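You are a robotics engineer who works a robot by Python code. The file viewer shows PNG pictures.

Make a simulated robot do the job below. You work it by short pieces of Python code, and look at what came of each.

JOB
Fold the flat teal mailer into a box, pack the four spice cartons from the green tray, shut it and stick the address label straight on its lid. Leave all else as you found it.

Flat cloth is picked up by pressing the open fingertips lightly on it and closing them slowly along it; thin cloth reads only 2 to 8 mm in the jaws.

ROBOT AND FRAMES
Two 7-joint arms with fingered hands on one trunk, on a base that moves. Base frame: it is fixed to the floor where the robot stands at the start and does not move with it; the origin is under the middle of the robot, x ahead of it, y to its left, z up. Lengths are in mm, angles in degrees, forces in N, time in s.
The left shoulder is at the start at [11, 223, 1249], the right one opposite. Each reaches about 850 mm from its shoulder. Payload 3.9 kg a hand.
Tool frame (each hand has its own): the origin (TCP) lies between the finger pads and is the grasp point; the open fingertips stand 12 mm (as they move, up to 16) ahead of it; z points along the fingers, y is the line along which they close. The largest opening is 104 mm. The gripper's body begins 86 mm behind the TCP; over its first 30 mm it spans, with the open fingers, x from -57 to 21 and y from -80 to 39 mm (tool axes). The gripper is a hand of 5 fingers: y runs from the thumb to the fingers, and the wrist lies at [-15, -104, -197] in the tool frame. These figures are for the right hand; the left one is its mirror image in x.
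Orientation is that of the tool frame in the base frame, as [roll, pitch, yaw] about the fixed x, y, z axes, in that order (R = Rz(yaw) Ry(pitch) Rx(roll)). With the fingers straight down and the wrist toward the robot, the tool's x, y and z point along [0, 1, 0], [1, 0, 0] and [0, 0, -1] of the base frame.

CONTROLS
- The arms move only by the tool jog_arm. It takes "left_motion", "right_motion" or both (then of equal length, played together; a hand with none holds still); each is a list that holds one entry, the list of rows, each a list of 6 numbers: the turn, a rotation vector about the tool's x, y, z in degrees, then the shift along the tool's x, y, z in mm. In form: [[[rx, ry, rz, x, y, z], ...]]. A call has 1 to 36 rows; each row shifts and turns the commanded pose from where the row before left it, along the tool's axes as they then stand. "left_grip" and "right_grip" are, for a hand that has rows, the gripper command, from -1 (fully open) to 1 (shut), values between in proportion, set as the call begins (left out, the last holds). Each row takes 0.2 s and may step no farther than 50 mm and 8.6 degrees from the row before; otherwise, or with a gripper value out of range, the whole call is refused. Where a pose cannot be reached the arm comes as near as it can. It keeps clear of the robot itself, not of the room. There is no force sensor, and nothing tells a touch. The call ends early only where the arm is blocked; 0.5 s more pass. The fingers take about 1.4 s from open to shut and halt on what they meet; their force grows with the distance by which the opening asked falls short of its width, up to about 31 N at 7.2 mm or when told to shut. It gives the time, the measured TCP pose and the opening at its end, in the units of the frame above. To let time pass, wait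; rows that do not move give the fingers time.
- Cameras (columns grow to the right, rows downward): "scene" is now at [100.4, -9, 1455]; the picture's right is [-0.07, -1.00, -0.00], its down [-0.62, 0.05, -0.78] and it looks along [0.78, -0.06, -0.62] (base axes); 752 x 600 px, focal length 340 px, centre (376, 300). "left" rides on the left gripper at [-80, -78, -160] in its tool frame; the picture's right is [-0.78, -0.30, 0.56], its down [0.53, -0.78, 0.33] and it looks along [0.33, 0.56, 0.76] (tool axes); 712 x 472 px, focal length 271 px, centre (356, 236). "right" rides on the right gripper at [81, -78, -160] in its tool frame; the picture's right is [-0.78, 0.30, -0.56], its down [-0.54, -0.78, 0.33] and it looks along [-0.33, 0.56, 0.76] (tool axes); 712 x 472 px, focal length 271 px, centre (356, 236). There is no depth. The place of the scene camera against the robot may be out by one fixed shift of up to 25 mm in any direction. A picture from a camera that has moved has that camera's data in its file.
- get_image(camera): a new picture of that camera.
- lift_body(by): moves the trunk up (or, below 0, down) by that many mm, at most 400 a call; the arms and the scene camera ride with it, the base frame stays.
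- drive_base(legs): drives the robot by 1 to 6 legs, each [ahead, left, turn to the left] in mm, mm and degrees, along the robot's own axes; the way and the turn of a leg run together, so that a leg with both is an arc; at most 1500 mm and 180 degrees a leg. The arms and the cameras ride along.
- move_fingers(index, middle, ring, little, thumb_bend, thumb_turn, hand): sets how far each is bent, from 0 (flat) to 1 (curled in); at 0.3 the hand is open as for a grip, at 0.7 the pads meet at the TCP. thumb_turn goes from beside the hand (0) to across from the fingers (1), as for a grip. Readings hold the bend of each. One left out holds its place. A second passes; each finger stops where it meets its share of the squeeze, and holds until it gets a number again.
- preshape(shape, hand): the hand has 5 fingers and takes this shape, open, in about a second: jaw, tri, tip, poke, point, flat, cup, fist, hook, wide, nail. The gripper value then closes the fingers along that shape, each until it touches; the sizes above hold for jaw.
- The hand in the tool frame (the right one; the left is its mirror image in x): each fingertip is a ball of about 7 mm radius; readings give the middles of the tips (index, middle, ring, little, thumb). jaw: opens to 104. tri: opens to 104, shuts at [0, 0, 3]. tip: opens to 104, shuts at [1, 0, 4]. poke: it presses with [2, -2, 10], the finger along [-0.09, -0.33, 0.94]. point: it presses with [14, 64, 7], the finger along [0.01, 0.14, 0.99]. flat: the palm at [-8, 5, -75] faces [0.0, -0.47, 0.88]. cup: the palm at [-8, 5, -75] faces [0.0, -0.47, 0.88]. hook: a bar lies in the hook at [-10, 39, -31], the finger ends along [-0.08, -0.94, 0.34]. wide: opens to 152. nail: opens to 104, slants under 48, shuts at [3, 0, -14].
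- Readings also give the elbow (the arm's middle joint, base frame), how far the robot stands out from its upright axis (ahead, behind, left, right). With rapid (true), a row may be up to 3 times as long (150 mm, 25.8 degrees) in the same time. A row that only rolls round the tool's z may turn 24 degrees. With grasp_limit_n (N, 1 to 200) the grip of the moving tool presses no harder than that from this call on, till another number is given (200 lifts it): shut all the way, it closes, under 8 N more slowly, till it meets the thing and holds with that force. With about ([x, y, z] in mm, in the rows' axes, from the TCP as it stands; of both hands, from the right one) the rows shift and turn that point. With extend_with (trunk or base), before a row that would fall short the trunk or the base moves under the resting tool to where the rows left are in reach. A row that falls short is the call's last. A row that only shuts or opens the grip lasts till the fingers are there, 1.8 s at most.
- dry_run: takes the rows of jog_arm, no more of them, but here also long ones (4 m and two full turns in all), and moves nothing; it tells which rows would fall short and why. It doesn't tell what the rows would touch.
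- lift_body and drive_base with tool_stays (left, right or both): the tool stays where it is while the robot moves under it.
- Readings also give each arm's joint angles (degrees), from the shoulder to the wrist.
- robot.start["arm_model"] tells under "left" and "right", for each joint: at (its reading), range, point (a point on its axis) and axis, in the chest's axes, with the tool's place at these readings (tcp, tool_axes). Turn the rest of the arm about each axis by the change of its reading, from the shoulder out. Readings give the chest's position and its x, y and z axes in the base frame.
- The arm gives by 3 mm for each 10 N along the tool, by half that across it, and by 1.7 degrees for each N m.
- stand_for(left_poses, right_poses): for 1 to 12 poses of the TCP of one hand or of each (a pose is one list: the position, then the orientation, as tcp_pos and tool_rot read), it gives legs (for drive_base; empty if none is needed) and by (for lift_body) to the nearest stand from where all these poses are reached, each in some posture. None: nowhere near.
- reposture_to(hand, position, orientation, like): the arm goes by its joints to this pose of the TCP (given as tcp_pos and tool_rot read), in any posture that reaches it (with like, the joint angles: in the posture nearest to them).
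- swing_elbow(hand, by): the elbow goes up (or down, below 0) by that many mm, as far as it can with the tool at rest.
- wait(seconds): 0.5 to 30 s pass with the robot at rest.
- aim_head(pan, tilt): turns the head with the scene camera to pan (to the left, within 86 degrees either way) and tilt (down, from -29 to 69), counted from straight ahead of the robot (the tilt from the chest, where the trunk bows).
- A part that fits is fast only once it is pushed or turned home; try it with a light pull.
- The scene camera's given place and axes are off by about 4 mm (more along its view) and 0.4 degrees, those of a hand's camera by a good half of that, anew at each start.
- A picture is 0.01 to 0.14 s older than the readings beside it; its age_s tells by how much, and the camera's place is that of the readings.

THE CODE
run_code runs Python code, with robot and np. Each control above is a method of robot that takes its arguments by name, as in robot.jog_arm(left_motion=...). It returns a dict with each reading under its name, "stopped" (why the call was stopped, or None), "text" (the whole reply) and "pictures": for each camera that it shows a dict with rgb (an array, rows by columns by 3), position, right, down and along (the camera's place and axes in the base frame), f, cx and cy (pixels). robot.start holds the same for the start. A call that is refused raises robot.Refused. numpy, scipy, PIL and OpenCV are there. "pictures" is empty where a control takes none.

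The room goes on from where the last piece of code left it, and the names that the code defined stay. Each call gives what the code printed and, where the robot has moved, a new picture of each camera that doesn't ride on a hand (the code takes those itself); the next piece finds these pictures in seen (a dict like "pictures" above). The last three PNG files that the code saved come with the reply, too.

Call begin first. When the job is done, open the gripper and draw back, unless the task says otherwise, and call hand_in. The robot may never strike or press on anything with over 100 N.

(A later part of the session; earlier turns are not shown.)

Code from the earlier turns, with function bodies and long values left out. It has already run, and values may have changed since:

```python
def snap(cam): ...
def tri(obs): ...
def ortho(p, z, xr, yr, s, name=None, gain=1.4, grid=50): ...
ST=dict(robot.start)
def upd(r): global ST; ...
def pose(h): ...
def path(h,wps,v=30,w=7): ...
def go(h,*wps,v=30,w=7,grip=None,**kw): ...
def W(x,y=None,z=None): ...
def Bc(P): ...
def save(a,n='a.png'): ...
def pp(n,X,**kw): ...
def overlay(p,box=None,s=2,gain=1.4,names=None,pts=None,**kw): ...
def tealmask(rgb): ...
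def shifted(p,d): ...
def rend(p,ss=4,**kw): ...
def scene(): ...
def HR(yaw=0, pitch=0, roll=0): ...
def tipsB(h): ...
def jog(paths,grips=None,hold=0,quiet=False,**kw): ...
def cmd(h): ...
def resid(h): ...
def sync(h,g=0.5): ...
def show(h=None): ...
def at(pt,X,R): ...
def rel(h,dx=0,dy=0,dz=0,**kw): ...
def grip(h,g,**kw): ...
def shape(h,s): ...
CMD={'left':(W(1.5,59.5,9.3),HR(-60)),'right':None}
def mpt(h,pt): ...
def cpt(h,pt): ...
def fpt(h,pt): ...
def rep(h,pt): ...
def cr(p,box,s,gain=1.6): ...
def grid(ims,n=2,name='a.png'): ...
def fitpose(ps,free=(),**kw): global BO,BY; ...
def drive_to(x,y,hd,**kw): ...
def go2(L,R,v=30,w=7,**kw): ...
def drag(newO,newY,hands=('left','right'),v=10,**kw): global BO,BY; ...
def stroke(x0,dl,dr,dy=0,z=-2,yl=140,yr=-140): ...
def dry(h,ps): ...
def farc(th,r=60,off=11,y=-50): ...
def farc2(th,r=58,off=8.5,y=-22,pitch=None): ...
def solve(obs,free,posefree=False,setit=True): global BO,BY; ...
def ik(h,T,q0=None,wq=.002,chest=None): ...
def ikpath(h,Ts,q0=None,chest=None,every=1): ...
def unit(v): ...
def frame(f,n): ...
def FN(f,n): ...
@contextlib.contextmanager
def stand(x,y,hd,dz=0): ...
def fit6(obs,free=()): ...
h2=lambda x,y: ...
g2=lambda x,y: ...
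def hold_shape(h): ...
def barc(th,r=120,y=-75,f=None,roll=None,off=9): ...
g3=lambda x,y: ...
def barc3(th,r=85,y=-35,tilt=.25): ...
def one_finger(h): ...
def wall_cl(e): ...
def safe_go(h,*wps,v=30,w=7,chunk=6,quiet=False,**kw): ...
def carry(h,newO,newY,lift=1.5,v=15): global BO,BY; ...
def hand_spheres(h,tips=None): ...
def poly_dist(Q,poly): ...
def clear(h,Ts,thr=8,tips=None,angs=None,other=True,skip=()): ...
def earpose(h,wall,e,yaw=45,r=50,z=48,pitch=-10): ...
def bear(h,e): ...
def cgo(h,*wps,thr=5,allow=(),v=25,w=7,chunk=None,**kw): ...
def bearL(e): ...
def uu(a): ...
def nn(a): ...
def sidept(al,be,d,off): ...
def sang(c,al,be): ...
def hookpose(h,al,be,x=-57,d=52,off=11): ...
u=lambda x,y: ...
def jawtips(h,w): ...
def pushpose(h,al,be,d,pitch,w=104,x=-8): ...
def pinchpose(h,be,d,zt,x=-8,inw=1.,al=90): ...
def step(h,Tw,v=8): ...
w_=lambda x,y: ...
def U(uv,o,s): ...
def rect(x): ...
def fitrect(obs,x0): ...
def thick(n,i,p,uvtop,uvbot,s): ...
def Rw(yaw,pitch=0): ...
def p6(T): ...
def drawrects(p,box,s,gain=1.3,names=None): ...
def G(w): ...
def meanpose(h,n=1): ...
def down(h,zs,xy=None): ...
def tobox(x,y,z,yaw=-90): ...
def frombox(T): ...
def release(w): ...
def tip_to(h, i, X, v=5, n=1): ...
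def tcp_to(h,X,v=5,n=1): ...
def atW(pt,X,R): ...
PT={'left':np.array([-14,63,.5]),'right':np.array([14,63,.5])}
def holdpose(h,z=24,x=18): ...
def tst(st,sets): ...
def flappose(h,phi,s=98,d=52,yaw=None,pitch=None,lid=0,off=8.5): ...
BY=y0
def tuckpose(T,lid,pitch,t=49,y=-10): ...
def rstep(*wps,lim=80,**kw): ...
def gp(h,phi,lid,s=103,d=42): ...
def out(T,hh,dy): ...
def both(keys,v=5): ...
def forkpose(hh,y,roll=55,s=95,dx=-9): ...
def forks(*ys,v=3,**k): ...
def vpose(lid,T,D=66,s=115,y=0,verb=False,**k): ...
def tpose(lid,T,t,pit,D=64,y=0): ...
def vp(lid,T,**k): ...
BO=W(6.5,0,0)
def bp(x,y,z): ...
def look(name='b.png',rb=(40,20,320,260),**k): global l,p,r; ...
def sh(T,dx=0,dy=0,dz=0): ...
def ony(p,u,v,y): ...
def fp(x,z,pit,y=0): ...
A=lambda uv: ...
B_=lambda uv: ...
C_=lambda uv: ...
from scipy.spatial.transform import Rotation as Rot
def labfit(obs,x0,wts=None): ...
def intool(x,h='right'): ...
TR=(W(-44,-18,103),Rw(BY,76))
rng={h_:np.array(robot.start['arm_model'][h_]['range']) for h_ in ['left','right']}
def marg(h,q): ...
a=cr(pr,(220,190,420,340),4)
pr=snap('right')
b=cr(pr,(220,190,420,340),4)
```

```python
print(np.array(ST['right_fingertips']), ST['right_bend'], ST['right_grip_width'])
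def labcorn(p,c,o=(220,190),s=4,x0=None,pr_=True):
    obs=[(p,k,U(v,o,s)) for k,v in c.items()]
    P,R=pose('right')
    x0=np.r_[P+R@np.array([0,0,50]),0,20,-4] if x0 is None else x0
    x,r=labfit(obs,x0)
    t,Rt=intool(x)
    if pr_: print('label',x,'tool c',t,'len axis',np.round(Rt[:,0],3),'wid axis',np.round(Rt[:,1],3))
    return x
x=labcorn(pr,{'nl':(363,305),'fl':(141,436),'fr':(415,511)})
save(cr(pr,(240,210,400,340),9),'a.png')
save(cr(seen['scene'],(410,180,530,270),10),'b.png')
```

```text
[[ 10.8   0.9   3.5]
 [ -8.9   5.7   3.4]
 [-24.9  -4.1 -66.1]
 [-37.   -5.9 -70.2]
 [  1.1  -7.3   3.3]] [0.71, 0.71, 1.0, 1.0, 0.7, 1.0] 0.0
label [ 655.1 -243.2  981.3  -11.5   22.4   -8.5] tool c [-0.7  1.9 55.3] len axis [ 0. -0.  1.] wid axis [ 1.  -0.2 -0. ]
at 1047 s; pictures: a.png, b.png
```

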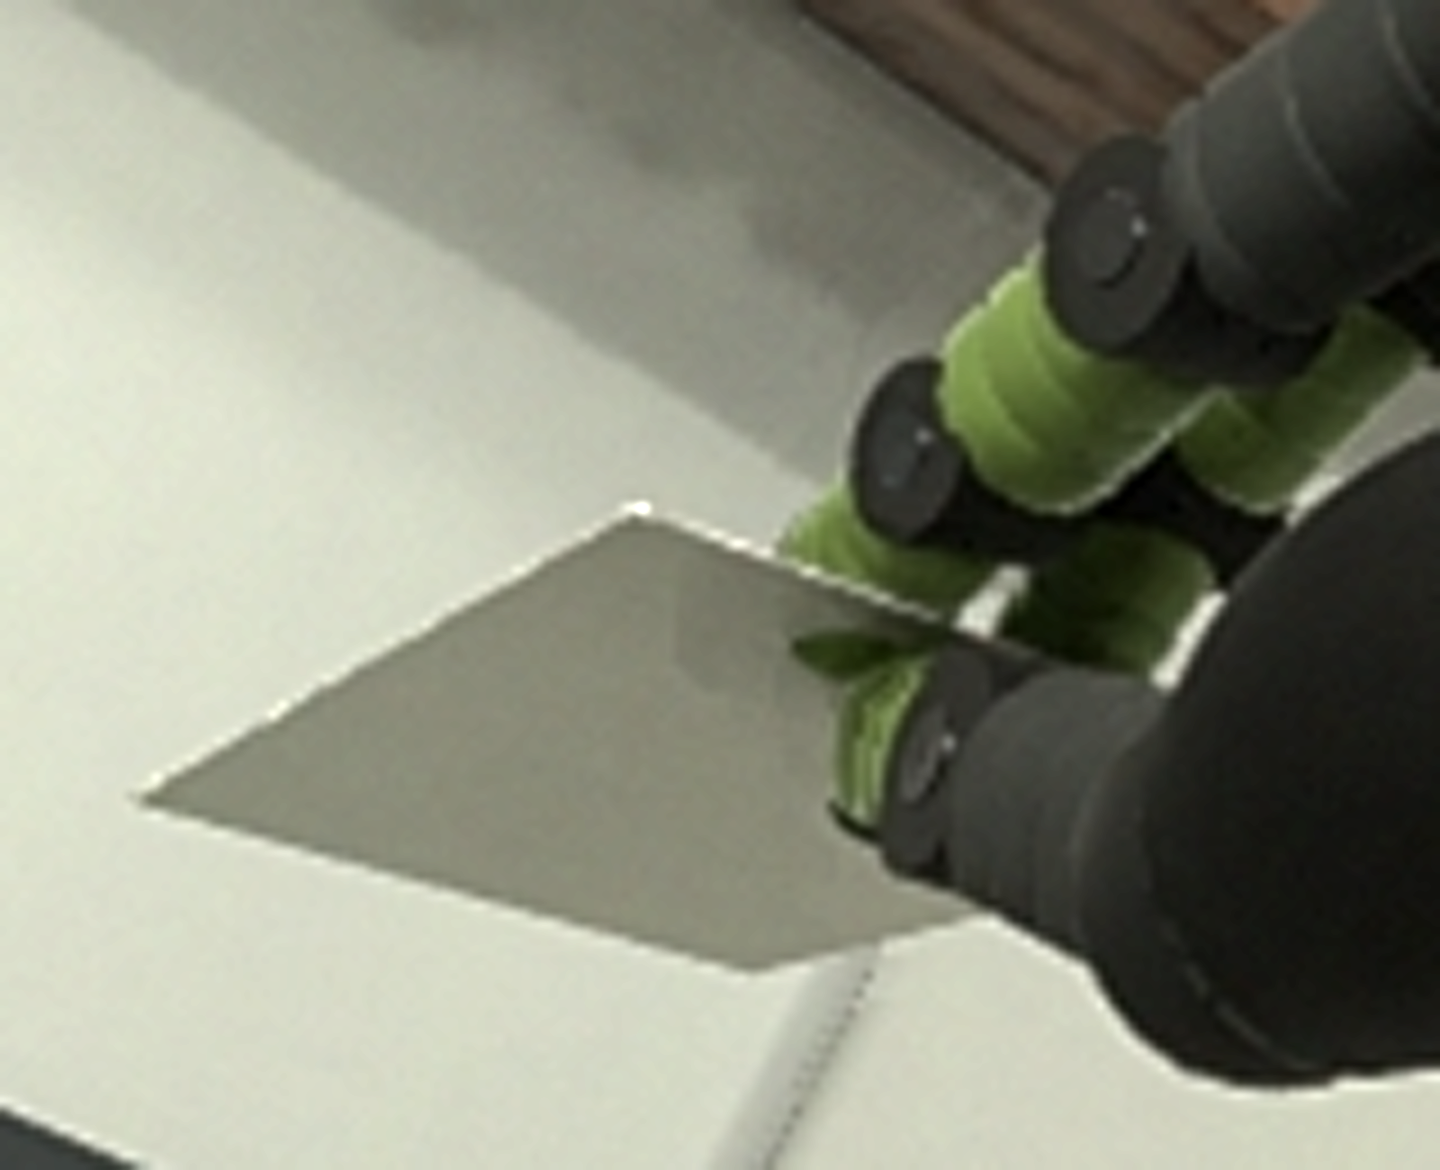

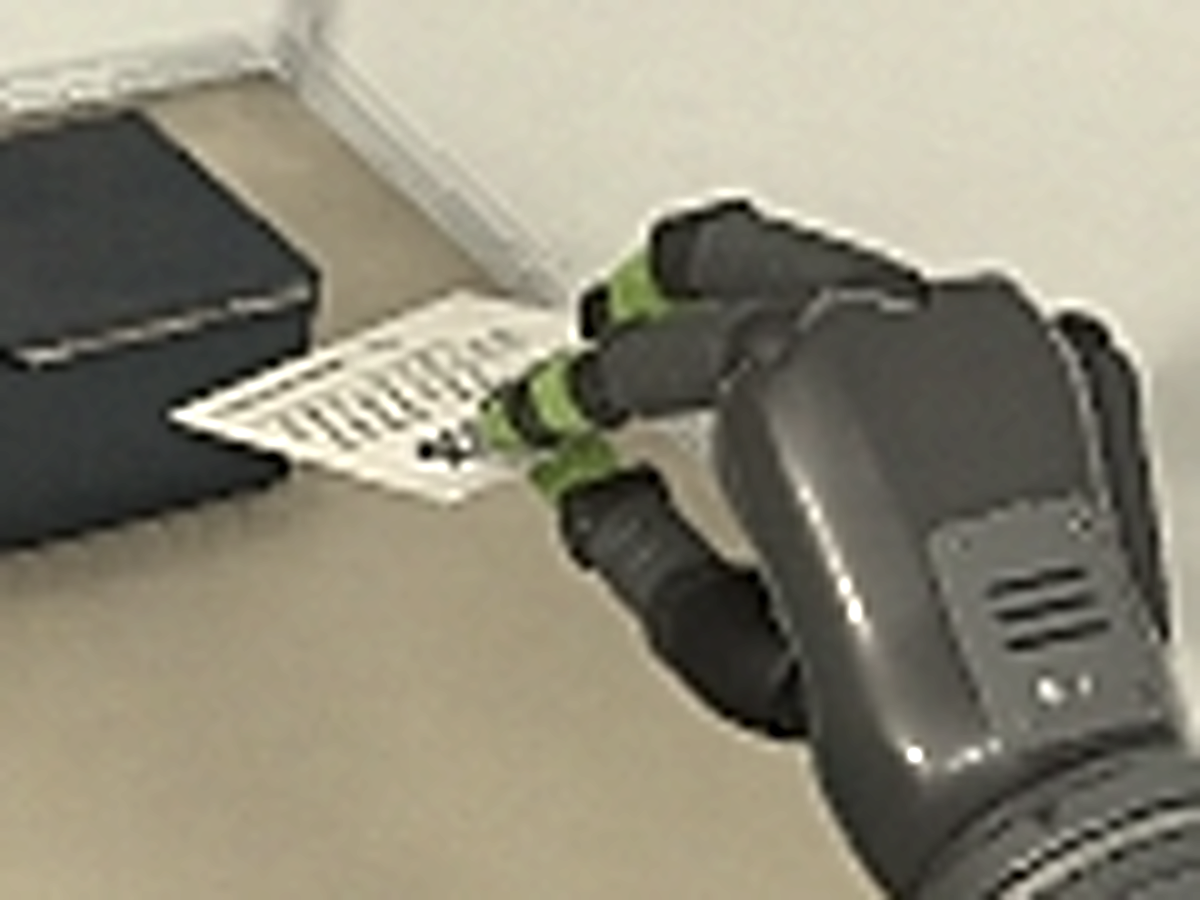

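```python
r=robot.jog_arm(right_motion=[[[0,0,0,0,0,0]]],grasp_limit_n=7); upd(r)
print(np.array(ST['right_fingertips']), ST['right_bend'], ST['right_grip_width'])
pr=snap('right')
save(cr(pr,(220,190,420,340),4),'a.png')
```

```text
[[  7.1   4.2   5.1]
 [ -8.7   5.9   2.6]
 [-24.9  -4.1 -66.1]
 [-37.   -5.9 -70.2]
 [  1.1  -7.3   3.3]] [0.71, 0.7, 1.0, 1.0, 0.7, 1.0] 0.0
at 1048 s; pictures: scene, a.png
```

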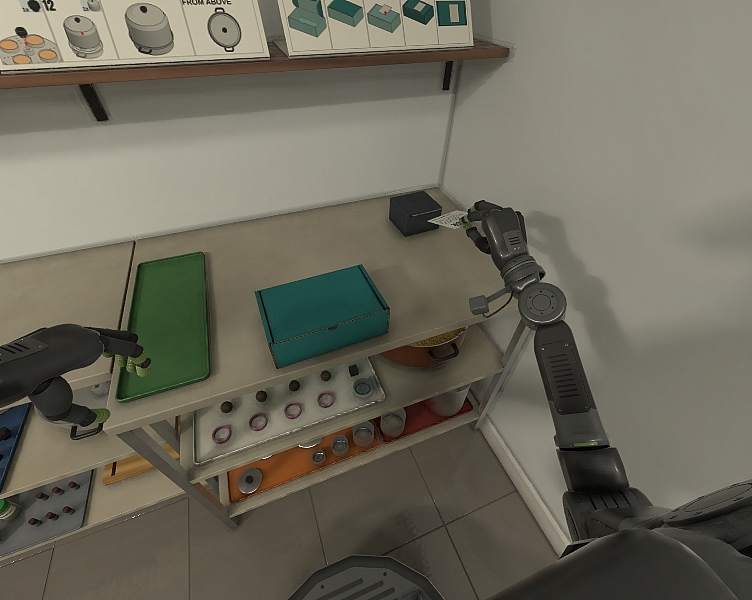

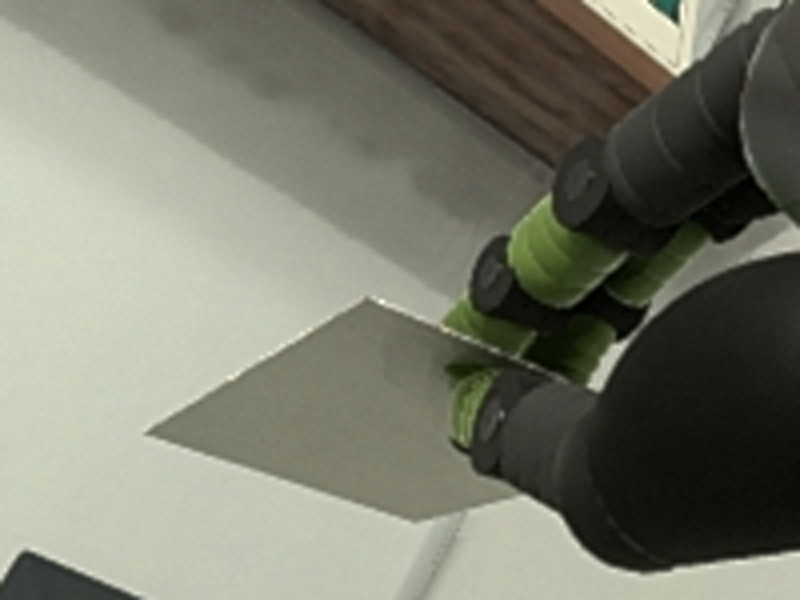

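```python
x=labcorn(pr,{'nl':(368,297),'fl':(145,433),'fr':(415,521)})
ps=seen['scene']
print(fitpose([ps]))
print(BO,BY)
o=ortho(ps,785+75,(540,800),(-90,210),4,name='a.png',gain=1.8)
overlay(ps,box=(240,250,400,380),s=8)
Ts=path('right',[(W(-44,-18,190),Rw(BY,72)),(W(-44,-18,103),Rw(BY,76))],v=20,w=3)
print(ikpath('right',Ts,every=3))
```

```text
label [ 655.3 -244.   981.    -9.    22.7   -8.6] tool c [-1.5  1.7 55.7] len axis [ 0. -0.  1.] wid axis [ 1.  -0.2 -0. ]
fit [693.   64.9 785. ] -4.54 {} 993
None
[693.   64.9 785. ] -4.537275855730324
0 [  9  20  18 103  76 -14 -54] e0.0 elb [125 -86 857] wrist [-285 -283  182]
3 [  9  10  16 107  66 -16 -52] e0.0 elb [136 -35 843] wrist [-281 -229  175]
6 [  9   2  13 110  59 -15 -53] e0.0 elb [142  11 837] wrist [-276 -176  169]
9 [  8  -4   8 110  55 -13 -56] e0.0 elb [144  51 837] wrist [-271 -122  163]
12 [  7 -10   2 109  52  -9 -59] e0.0 elb [143  83 840] wrist [-267  -69  156]
15 [  6  -6  -7 105  52   2 -59] e0.0 elb [136  67 837] wrist [-263  -33  132]
18 [  8   6 -19  95  50  21 -47] e0.0 elb [132  -1 837] wrist [-261  -33   70]
19 [  9   8 -21  91  49  26 -43] e0.0 elb [135 -12 838] wrist [-260  -33   50]
[  8.5   8.4 -21.5  90.7  48.7  26.3 -42.8]
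at 1048 s; pictures: a.png
```

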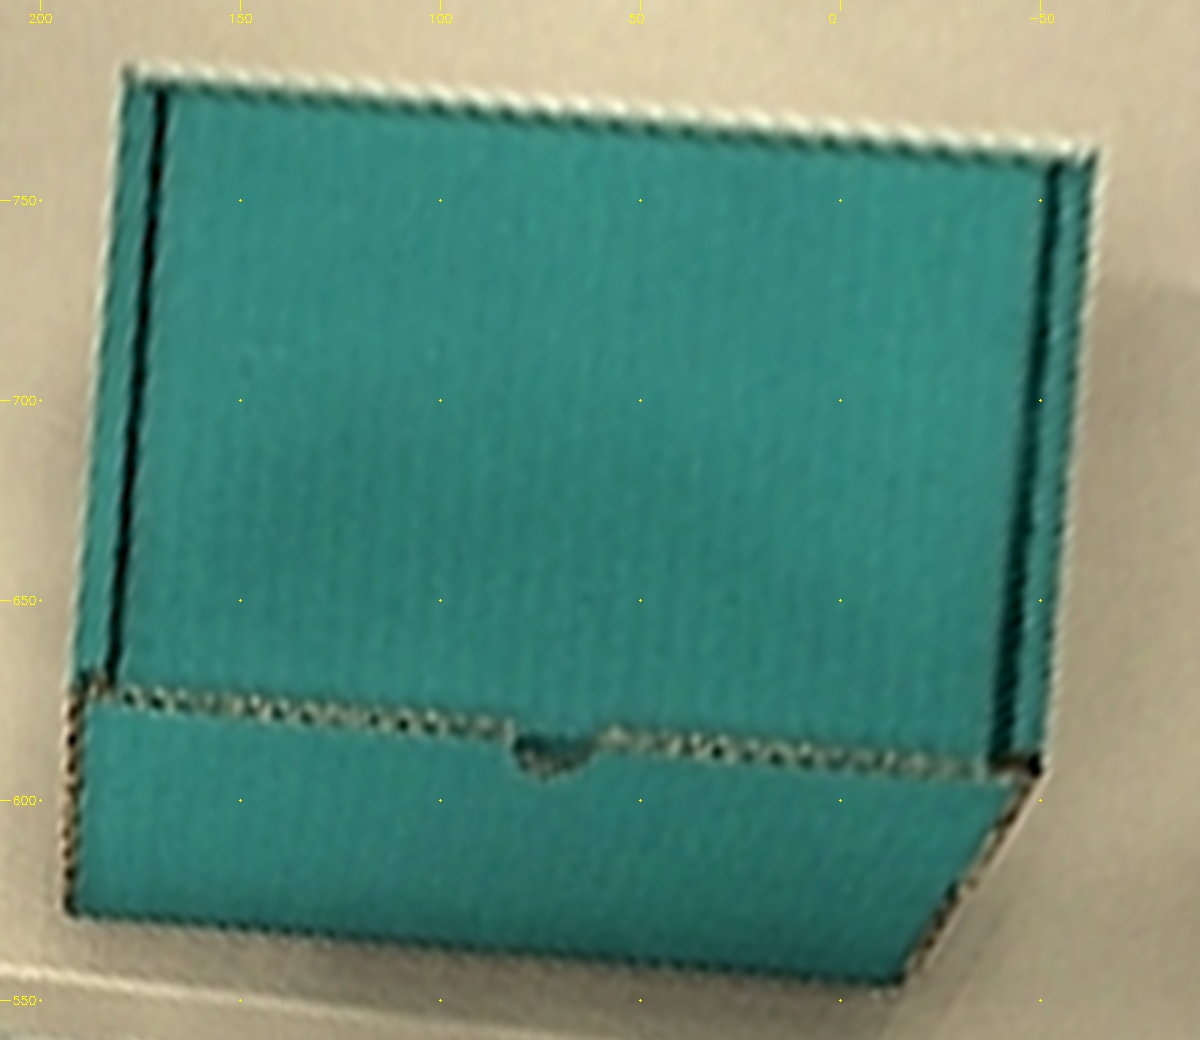

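```python
p1=scene(); p2=snap('scene')
print(seen['scene']['position'],p1['position'],p2['position'])
fitpose([p2]); print(BO,BY)
pl=snap('left'); save(pl['rgb'],'l.png')
```

```text
[ 204.8  208.2 1355.9] [ 178.3  208.2 1356.4] [ 204.8  208.2 1355.9]
fit [693.   64.9 785. ] -4.54 {} 985
[693.   64.9 785. ] -4.537275855730324
at 1048 s; pictures: l.png
```

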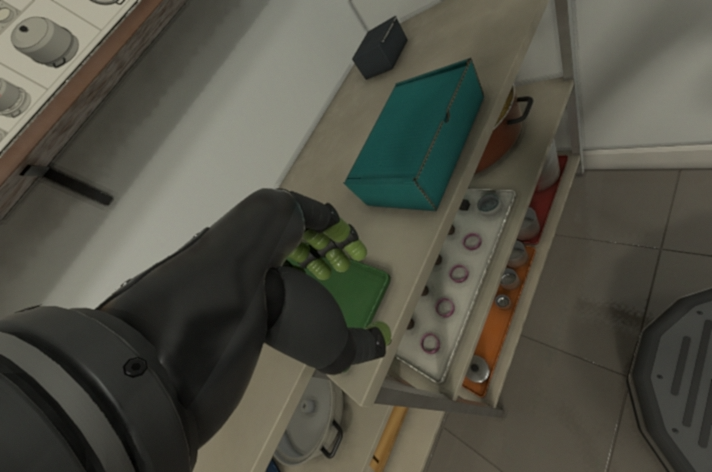

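```python
BO=np.array([667.,64.,785.])
fitpose([p1]); B1=(BO.copy(),BY)
fitpose([pl]); B2=(BO.copy(),BY)
BO,BY=B1[0].copy(),B1[1]
a=overlay(pl,box=(330,40,500,220),s=6)
print(type(a))
```

```text
fit [667.1  64.6 785. ] -4.45 {} 996
fit [666.8  71.9 785. ] -5.02 {} 80
<class 'numpy.ndarray'>
at 1048 s; pictures: none, as the robot has not moved
```

```python
def Rlab(yaw,pitch,roll):  # hand orientation, roll about tool z
    return Rw(yaw,pitch)@Rot.from_euler('z',roll,degrees=True).as_matrix()
# label width axis in tool is [1,-0.16,0]: roll hand by +9 deg about tool z to level it
print(Rlab(BY,72,9)@np.array([1,-0.158,0]))
go('right',(W(-44,-18,190),Rlab(BY,72,8)),v=25,w=3)
pr=snap('right'); ps=scene()
a=cr(pr,(220,190,420,340),4); save(a,'a.png')
print(np.array(ST['right_fingertips']))
```

```text
[0.1 1.  0. ]
right [-44.2 -17.7 192.4] err [-0.2  0.3  2.4] [-0.1 -0.2 -0.2] w 0.0 J [  3  -8  -9 112 -66  -8  63] elb [117  79 836]
[[  8.6   2.6   4.1]
 [ -8.7   6.7   2.6]
 [-24.9  -4.1 -66.1]
 [-37.   -5.9 -70.2]
 [  0.   -7.1   2.5]]
at 1053 s; pictures: scene, a.png
```

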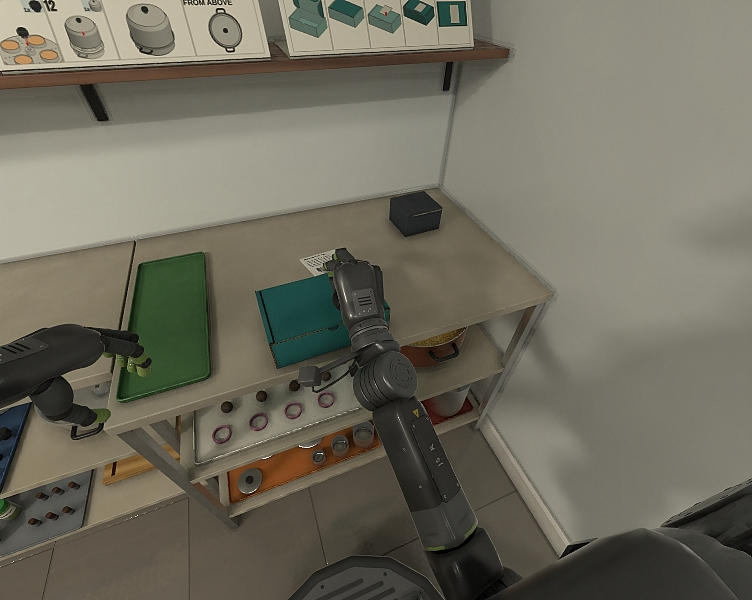

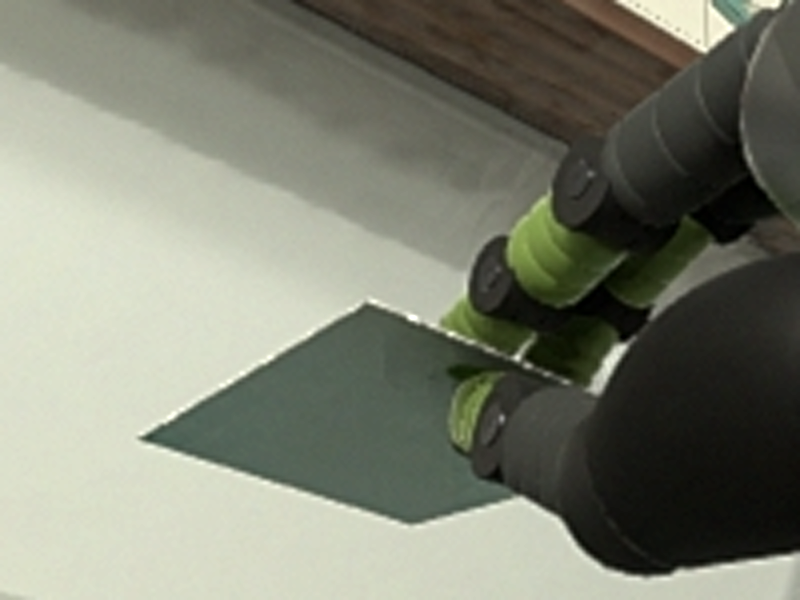

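```python
x=labcorn(pr,{'nl':(369,301),'fl':(139,437),'fr':(412,524)})
print('box coords',Bc(x[:3]))
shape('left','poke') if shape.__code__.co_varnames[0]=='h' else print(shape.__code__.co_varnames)
print(np.array(ST['left_fingertips']))
PK=np.array(ST['left_fingertips'][0])
TL=at(PK,[42,45,135],HR(-65,20))
Ts=path('left',[(W(-60,220,200),HR(-50,15)),TL],v=30,w=5)
print(ikpath('left',Ts,every=4))
print(clear('left',Ts))
```

```text
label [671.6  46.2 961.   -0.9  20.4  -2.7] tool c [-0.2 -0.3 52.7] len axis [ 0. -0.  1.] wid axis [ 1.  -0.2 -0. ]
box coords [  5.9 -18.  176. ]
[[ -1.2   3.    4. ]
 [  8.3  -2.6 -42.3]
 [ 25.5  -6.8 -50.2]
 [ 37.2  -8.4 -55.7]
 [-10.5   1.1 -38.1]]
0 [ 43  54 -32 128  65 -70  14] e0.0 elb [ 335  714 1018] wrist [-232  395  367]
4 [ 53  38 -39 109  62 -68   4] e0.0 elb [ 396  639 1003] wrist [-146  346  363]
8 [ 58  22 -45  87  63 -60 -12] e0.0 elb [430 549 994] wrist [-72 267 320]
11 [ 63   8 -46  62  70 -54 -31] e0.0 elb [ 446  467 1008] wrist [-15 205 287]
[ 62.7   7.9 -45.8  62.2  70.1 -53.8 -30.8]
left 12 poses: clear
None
at 1055 s; pictures: scene
```

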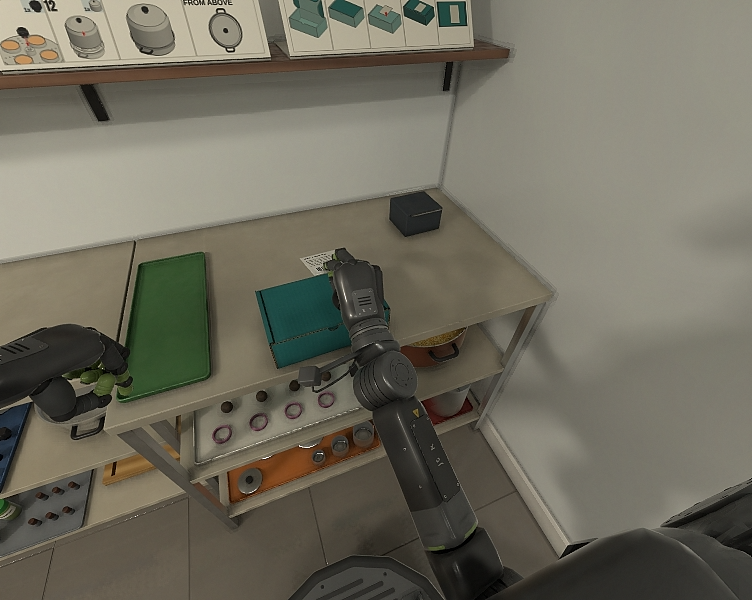

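```python
TL=at(PK,[42,70,150],HR(-65,20))
PR=path('right',[(W(-48,-18,132),Rlab(BY-1.5,76,8.8))],v=10,w=2)
PL=path('left',[(W(-60,220,200),HR(-50,15)),TL],v=30,w=5)
print(len(PR),len(PL))
print(clear('right',PR))
jog({'left':PL,'right':PR})
pr=snap('right'); ps=scene(); pl=snap('left')
save(pl['rgb'],'l.png'); save(pr['rgb'],'r.png')
print(np.array(ST['right_fingertips']))
```

```text
6 12
right 6 poses: clear
None
left [ 43.4  72.7 152.4] err [ 2.1 -1.6 -0.3] [ 0.  -0.1 -0.1] w 0.0 J [ 63  12 -44  66  72 -56 -30] elb [ 449  488 1011]
right [-47.2 -16.1 131. ] err [ 0.8  1.9 -1. ] [0.2 0.  0.1] w 0.0 J [   7   14  -30  101 -103  -37  118] elb [122 -42 842]
[[  7.7   4.    3.8]
 [ -8.7   6.7   2.6]
 [-24.9  -4.1 -66.1]
 [-37.   -5.9 -70.2]
 [  0.   -7.1   2.5]]
at 1059 s; pictures: scene, l.png, r.png
```

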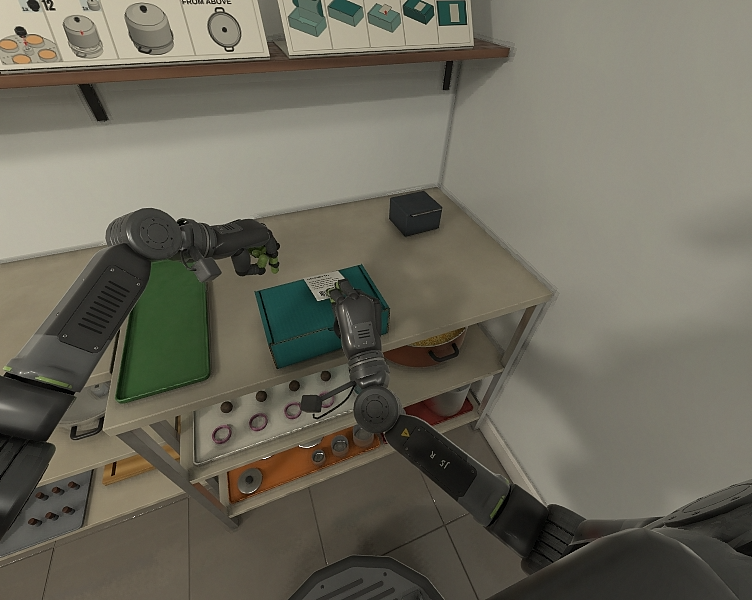

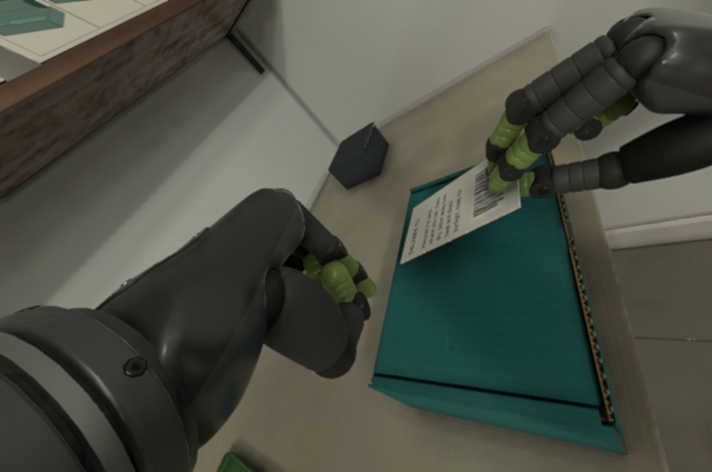

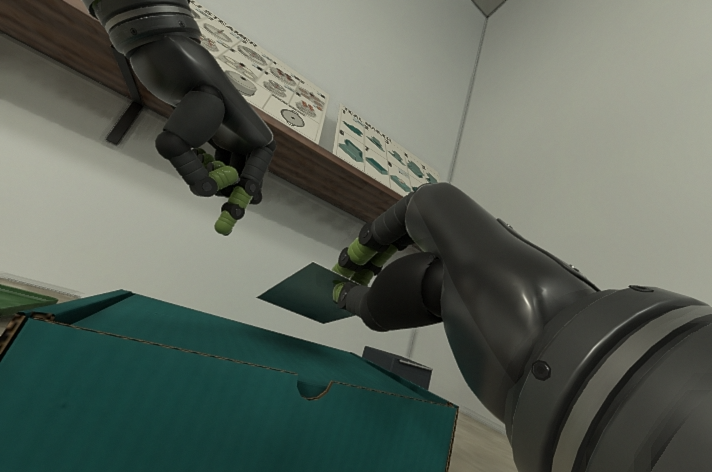

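```python
save(cr(pl,(380,140,580,280),8),'a.png')
save(cr(pr,(240,240,380,340),10,gain=2.0),'b.png')
save(cr(ps,(290,255,370,315),16,gain=1.2),'c.png')
```

```text
at 1059 s; pictures: a.png, b.png, c.png
```

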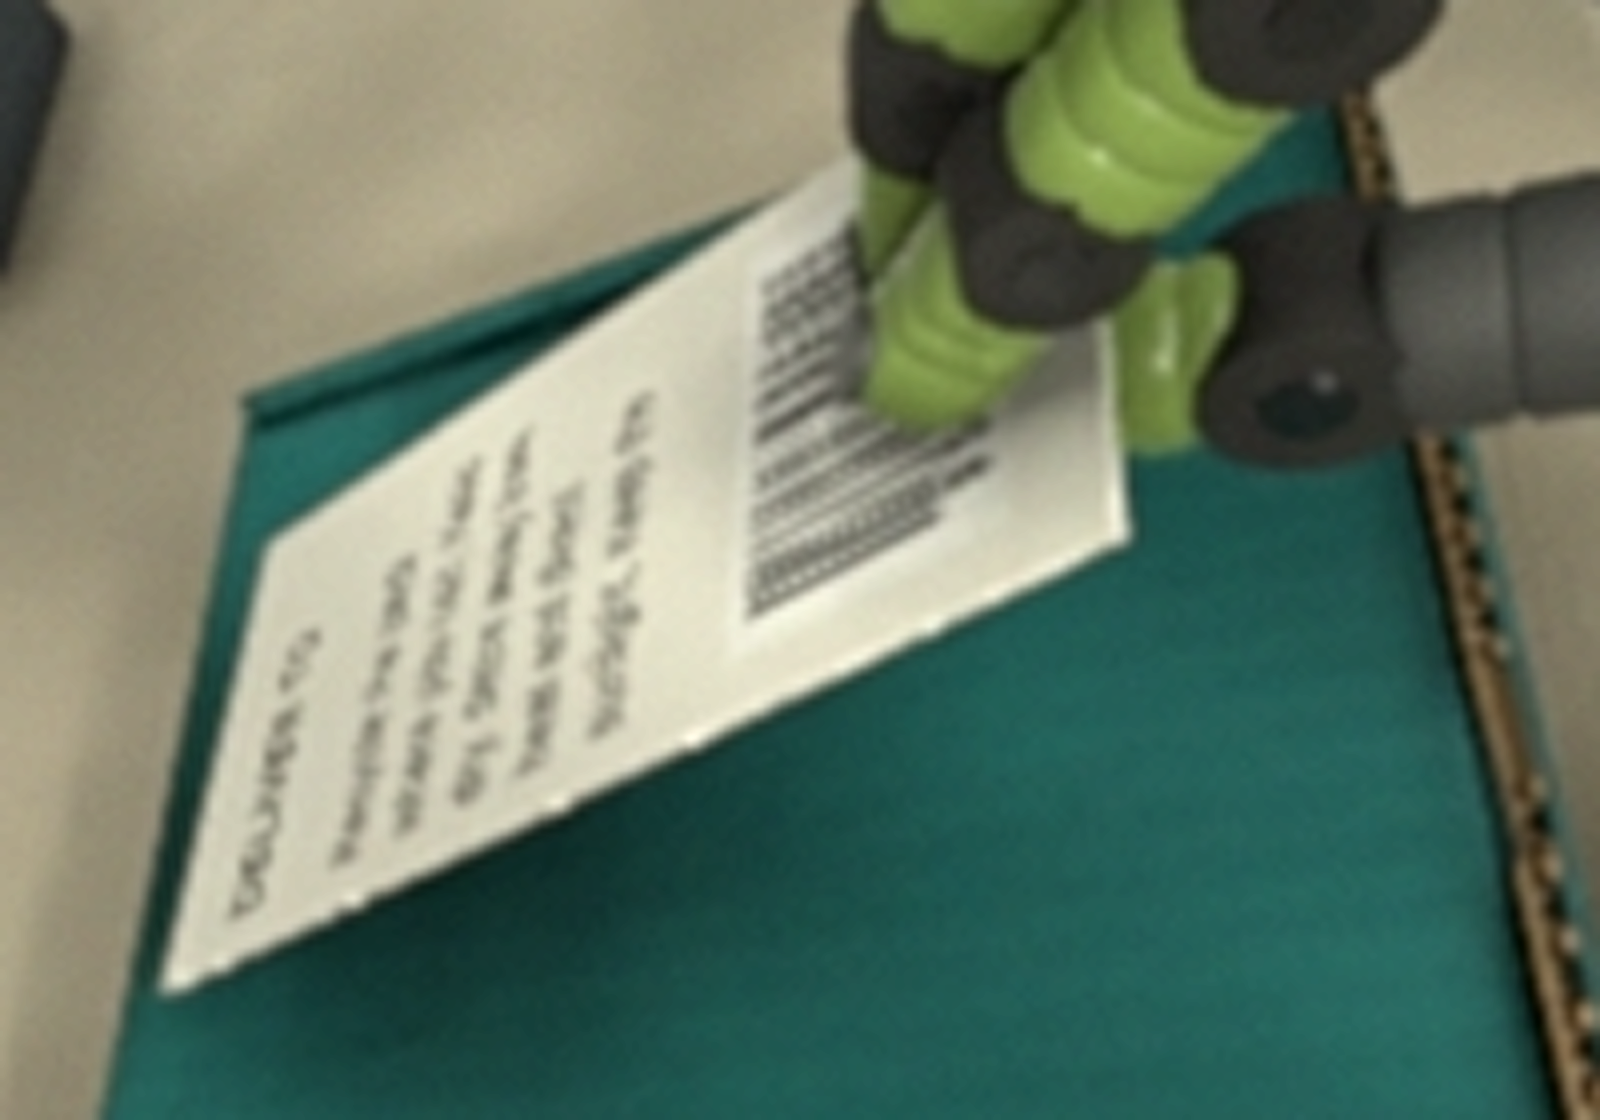

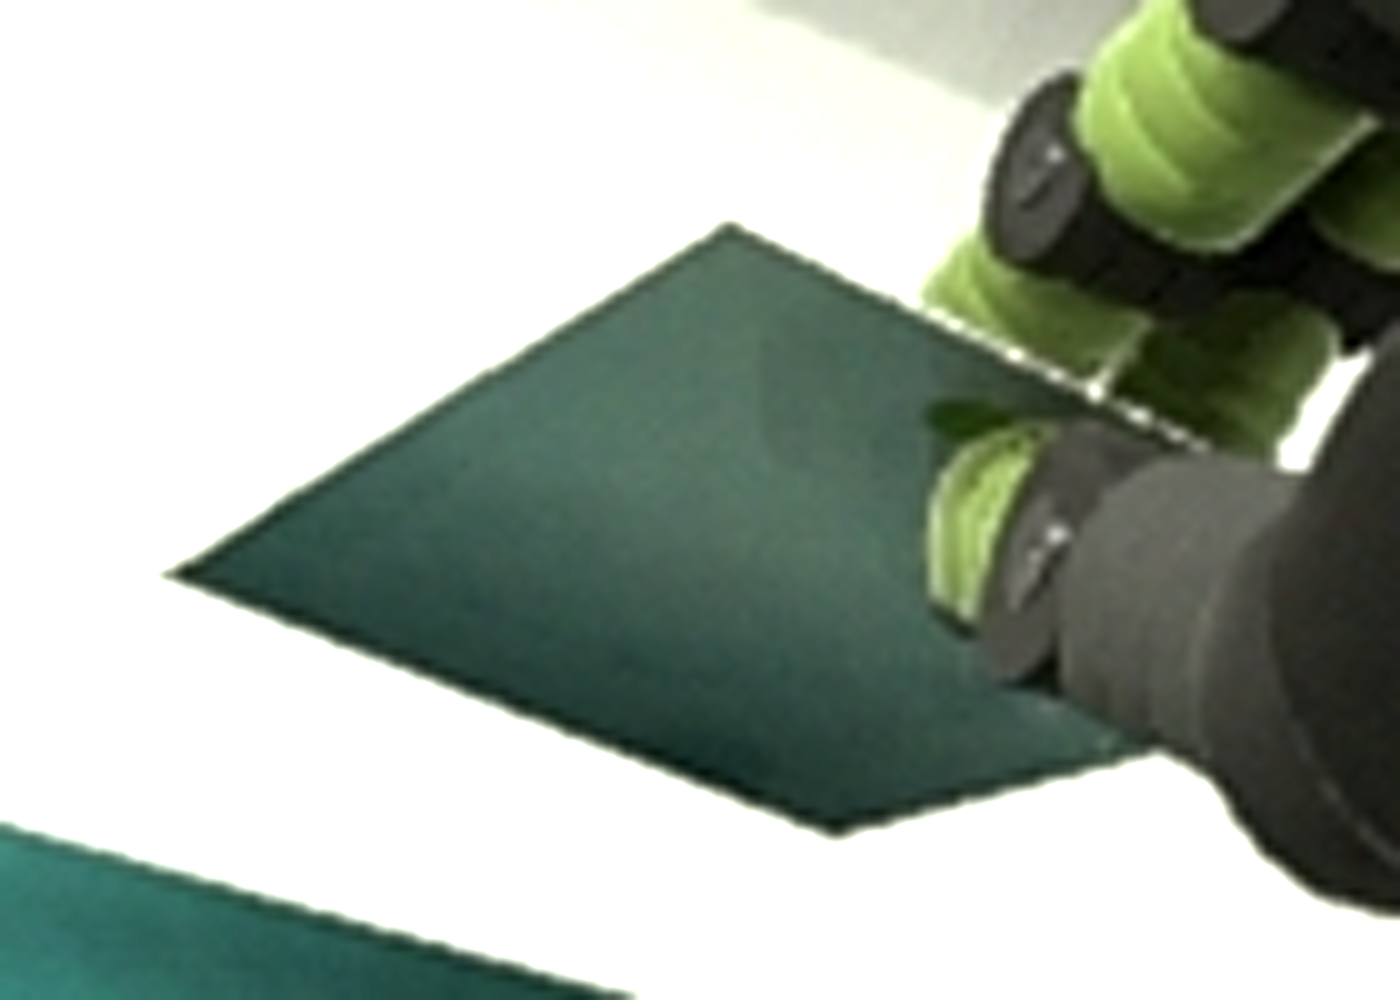

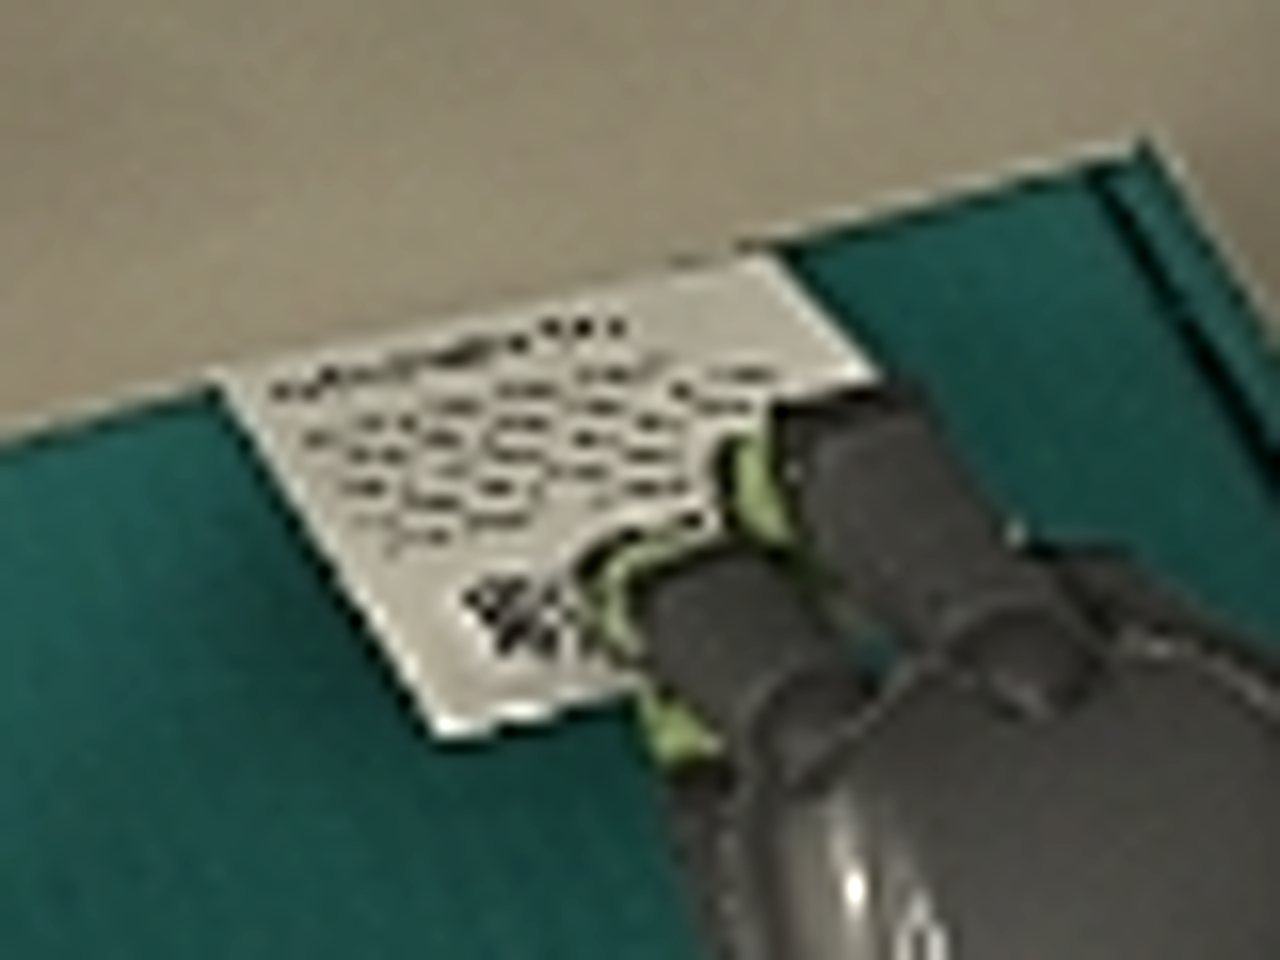

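```python
oL={'fl':U((162,993),(380,140),8),'fr':U((266,543),(380,140),8),'nl':U((1131,538),(380,140),8)}
oR={'nl':U((728,222),(240,240),10),'fl':U((163,574),(240,240),10),'fr':U((836,837),(240,240),10)}
oS={'fl':U((212,372),(290,255),16),'fr':U((770,250),(290,255),16),'nl':U((438,742),(290,255),16)}
for k in ['fl','fr','nl']:
    for nm,ob in [('LR',[(pl,*oL[k]),(pr,*oR[k])]),('LS',[(pl,*oL[k]),(ps,*oS[k])]),('LRS',[(pl,*oL[k]),(pr,*oR[k]),(ps,*oS[k])])]:
        X=tri(ob); X=X[0] if isinstance(X,tuple) else X
        print(k,nm,Bc(X))
obs=[(pl,k,v) for k,v in oL.items()]+[(pr,k,v) for k,v in oR.items()]+[(ps,k,v) for k,v in oS.items()]
x,r=labfit(obs,np.r_[W(0,-18,115),0,16,-4]); print(x,Bc(x[:3]),r)
B0=(BO.copy(),BY)
for pp_ in ([pl],[ps],[pr],[pl,pr,ps]):
    BO,BY=B0[0].copy(),B0[1]; fitpose(pp_)
save(overlay(pl,box=(340,120,660,472),s=4),'a.png')
```

```text
fl LR [ 52.2  21.3 104.3]
fl LS [56.3 18.5 97.5]
fl LRS [ 51.1  20.8 103.6]
fr LR [ 51.8 -53.9 100.2]
fr LS [ 55.3 -58.5  94.3]
fr LRS [ 51.5 -55.2  99.2]
nl LR [-56.8  21.1 136.6]
nl LS [-56.   18.1 131.6]
nl LRS [-57.9  20.2 135.4]
[663.4  47.7 903.    3.   16.6  -4.6] [ -2.4 -17.2 118. ] [-0.8 -1.3  0.  -1.4  1.  -1.6 -1.   0.5 -1.8  1.3 -0.3  1.2 -1.  -1.5 -1.  -1.1 -1.5 -1.3]
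fit [671.   68.3 785. ] -5.18 {} 5286
fit [666.1  65.1 785. ] -4.51 {} 1929
fit [672.   65.9 785. ] -4.68 {} 893
fit [671.   67.4 785. ] -4.69 {} 8331
at 1059 s; pictures: a.png
```

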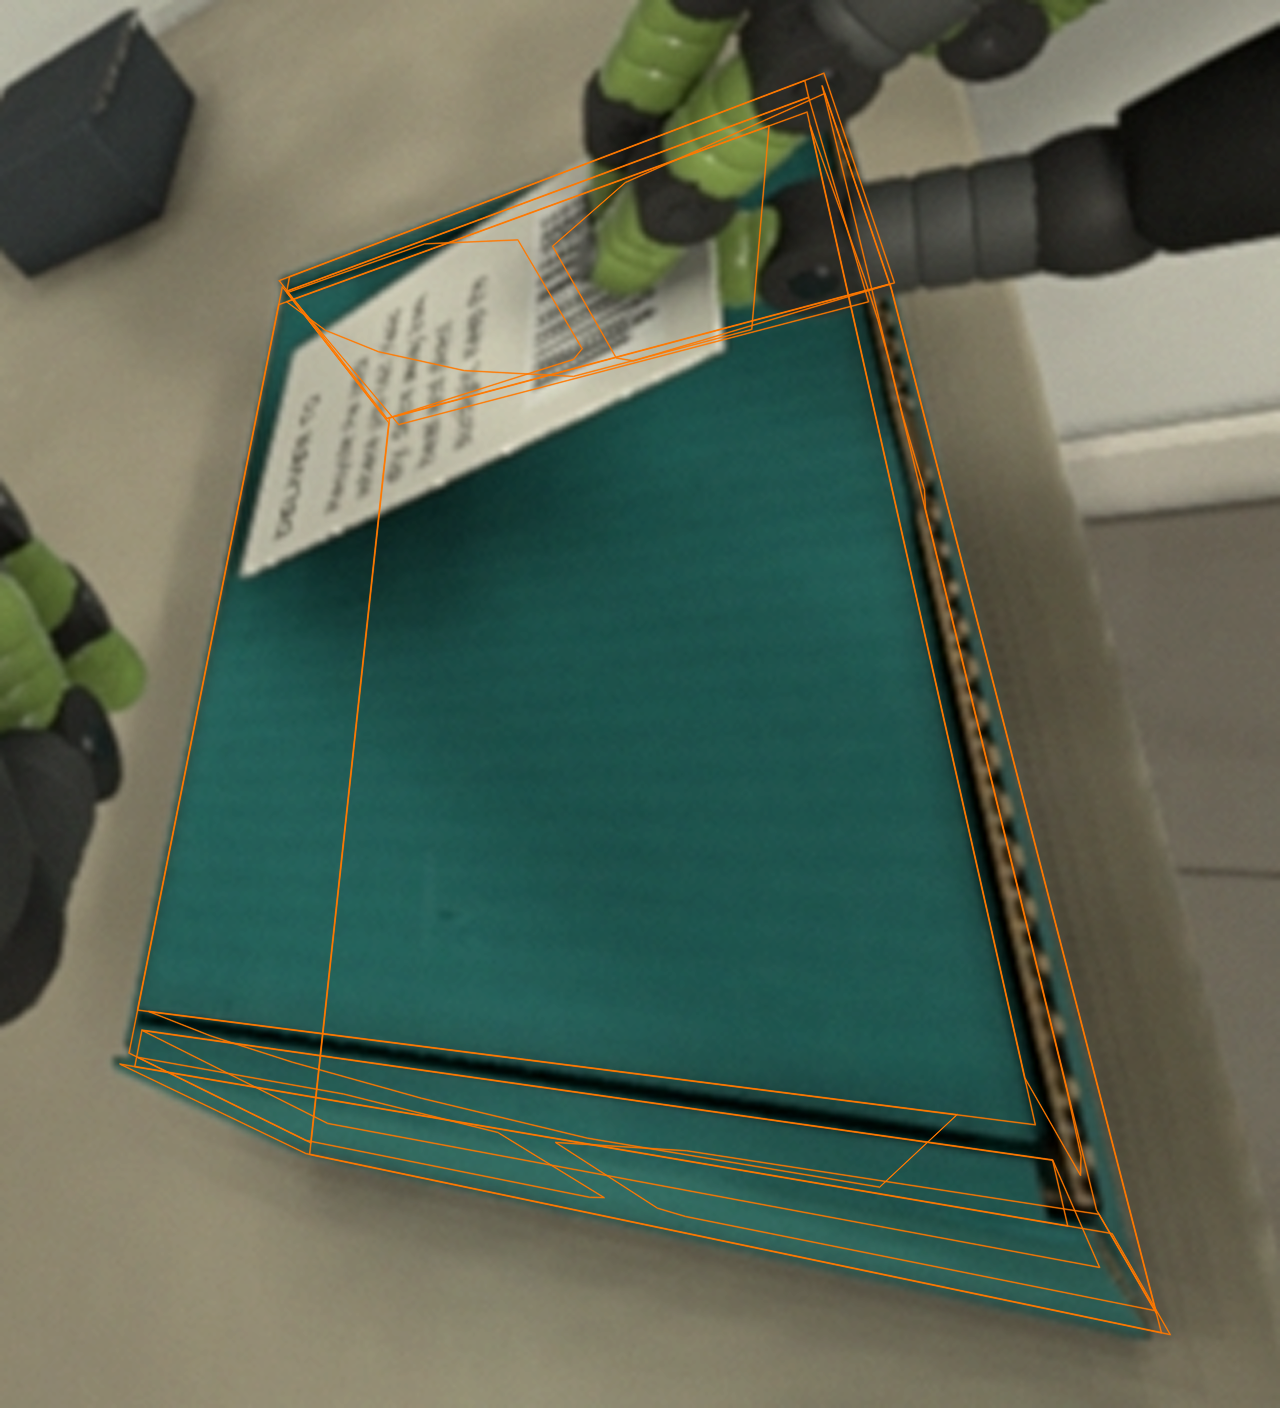

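```python
X=tri([(pl,*U((1305,405),(380,140),8)),(pr,*U((1030,560),(240,240),10))]); X=X[0] if isinstance(X,tuple) else X
print('IP cap',Bc(X), 'tips',tipsB('right'))
P0,R0=cmd('right')
R1=R0@Rot.from_euler('z',-2.8,degrees=True).as_matrix()
d=W(8.5,1,-17)-W(0,0,0)
PR=path('right',[(P0+d,R1)],v=4,w=1)
print(clear('right',PR))
jog({'right':PR})
pr=snap('right'); ps=scene(); pl=snap('left')
save(cr(pl,(380,140,580,300),7),'a.png')
save(cr(pr,(230,240,430,380),8,gain=2.0),'b.png')
```

```text
IP cap [-71.5  -4.3 123.1] tips [[ -45.7  -12.4  135.1]
 [ -47.2  -29.   135.5]
 [-117.3  -41.9  139.3]
 [-122.4  -53.5  136.8]
 [ -50.1  -18.2  123.6]]
right 5 poses: clear
None
right [-42.1 -20.2 114.7] err [ 1.   0.1 -0.3] [ 0.1  0.1 -0.1] w 0.0 J [   9   16  -32   97 -106  -38  121] elb [130 -51 845]
at 1061 s; pictures: scene, a.png, b.png
```

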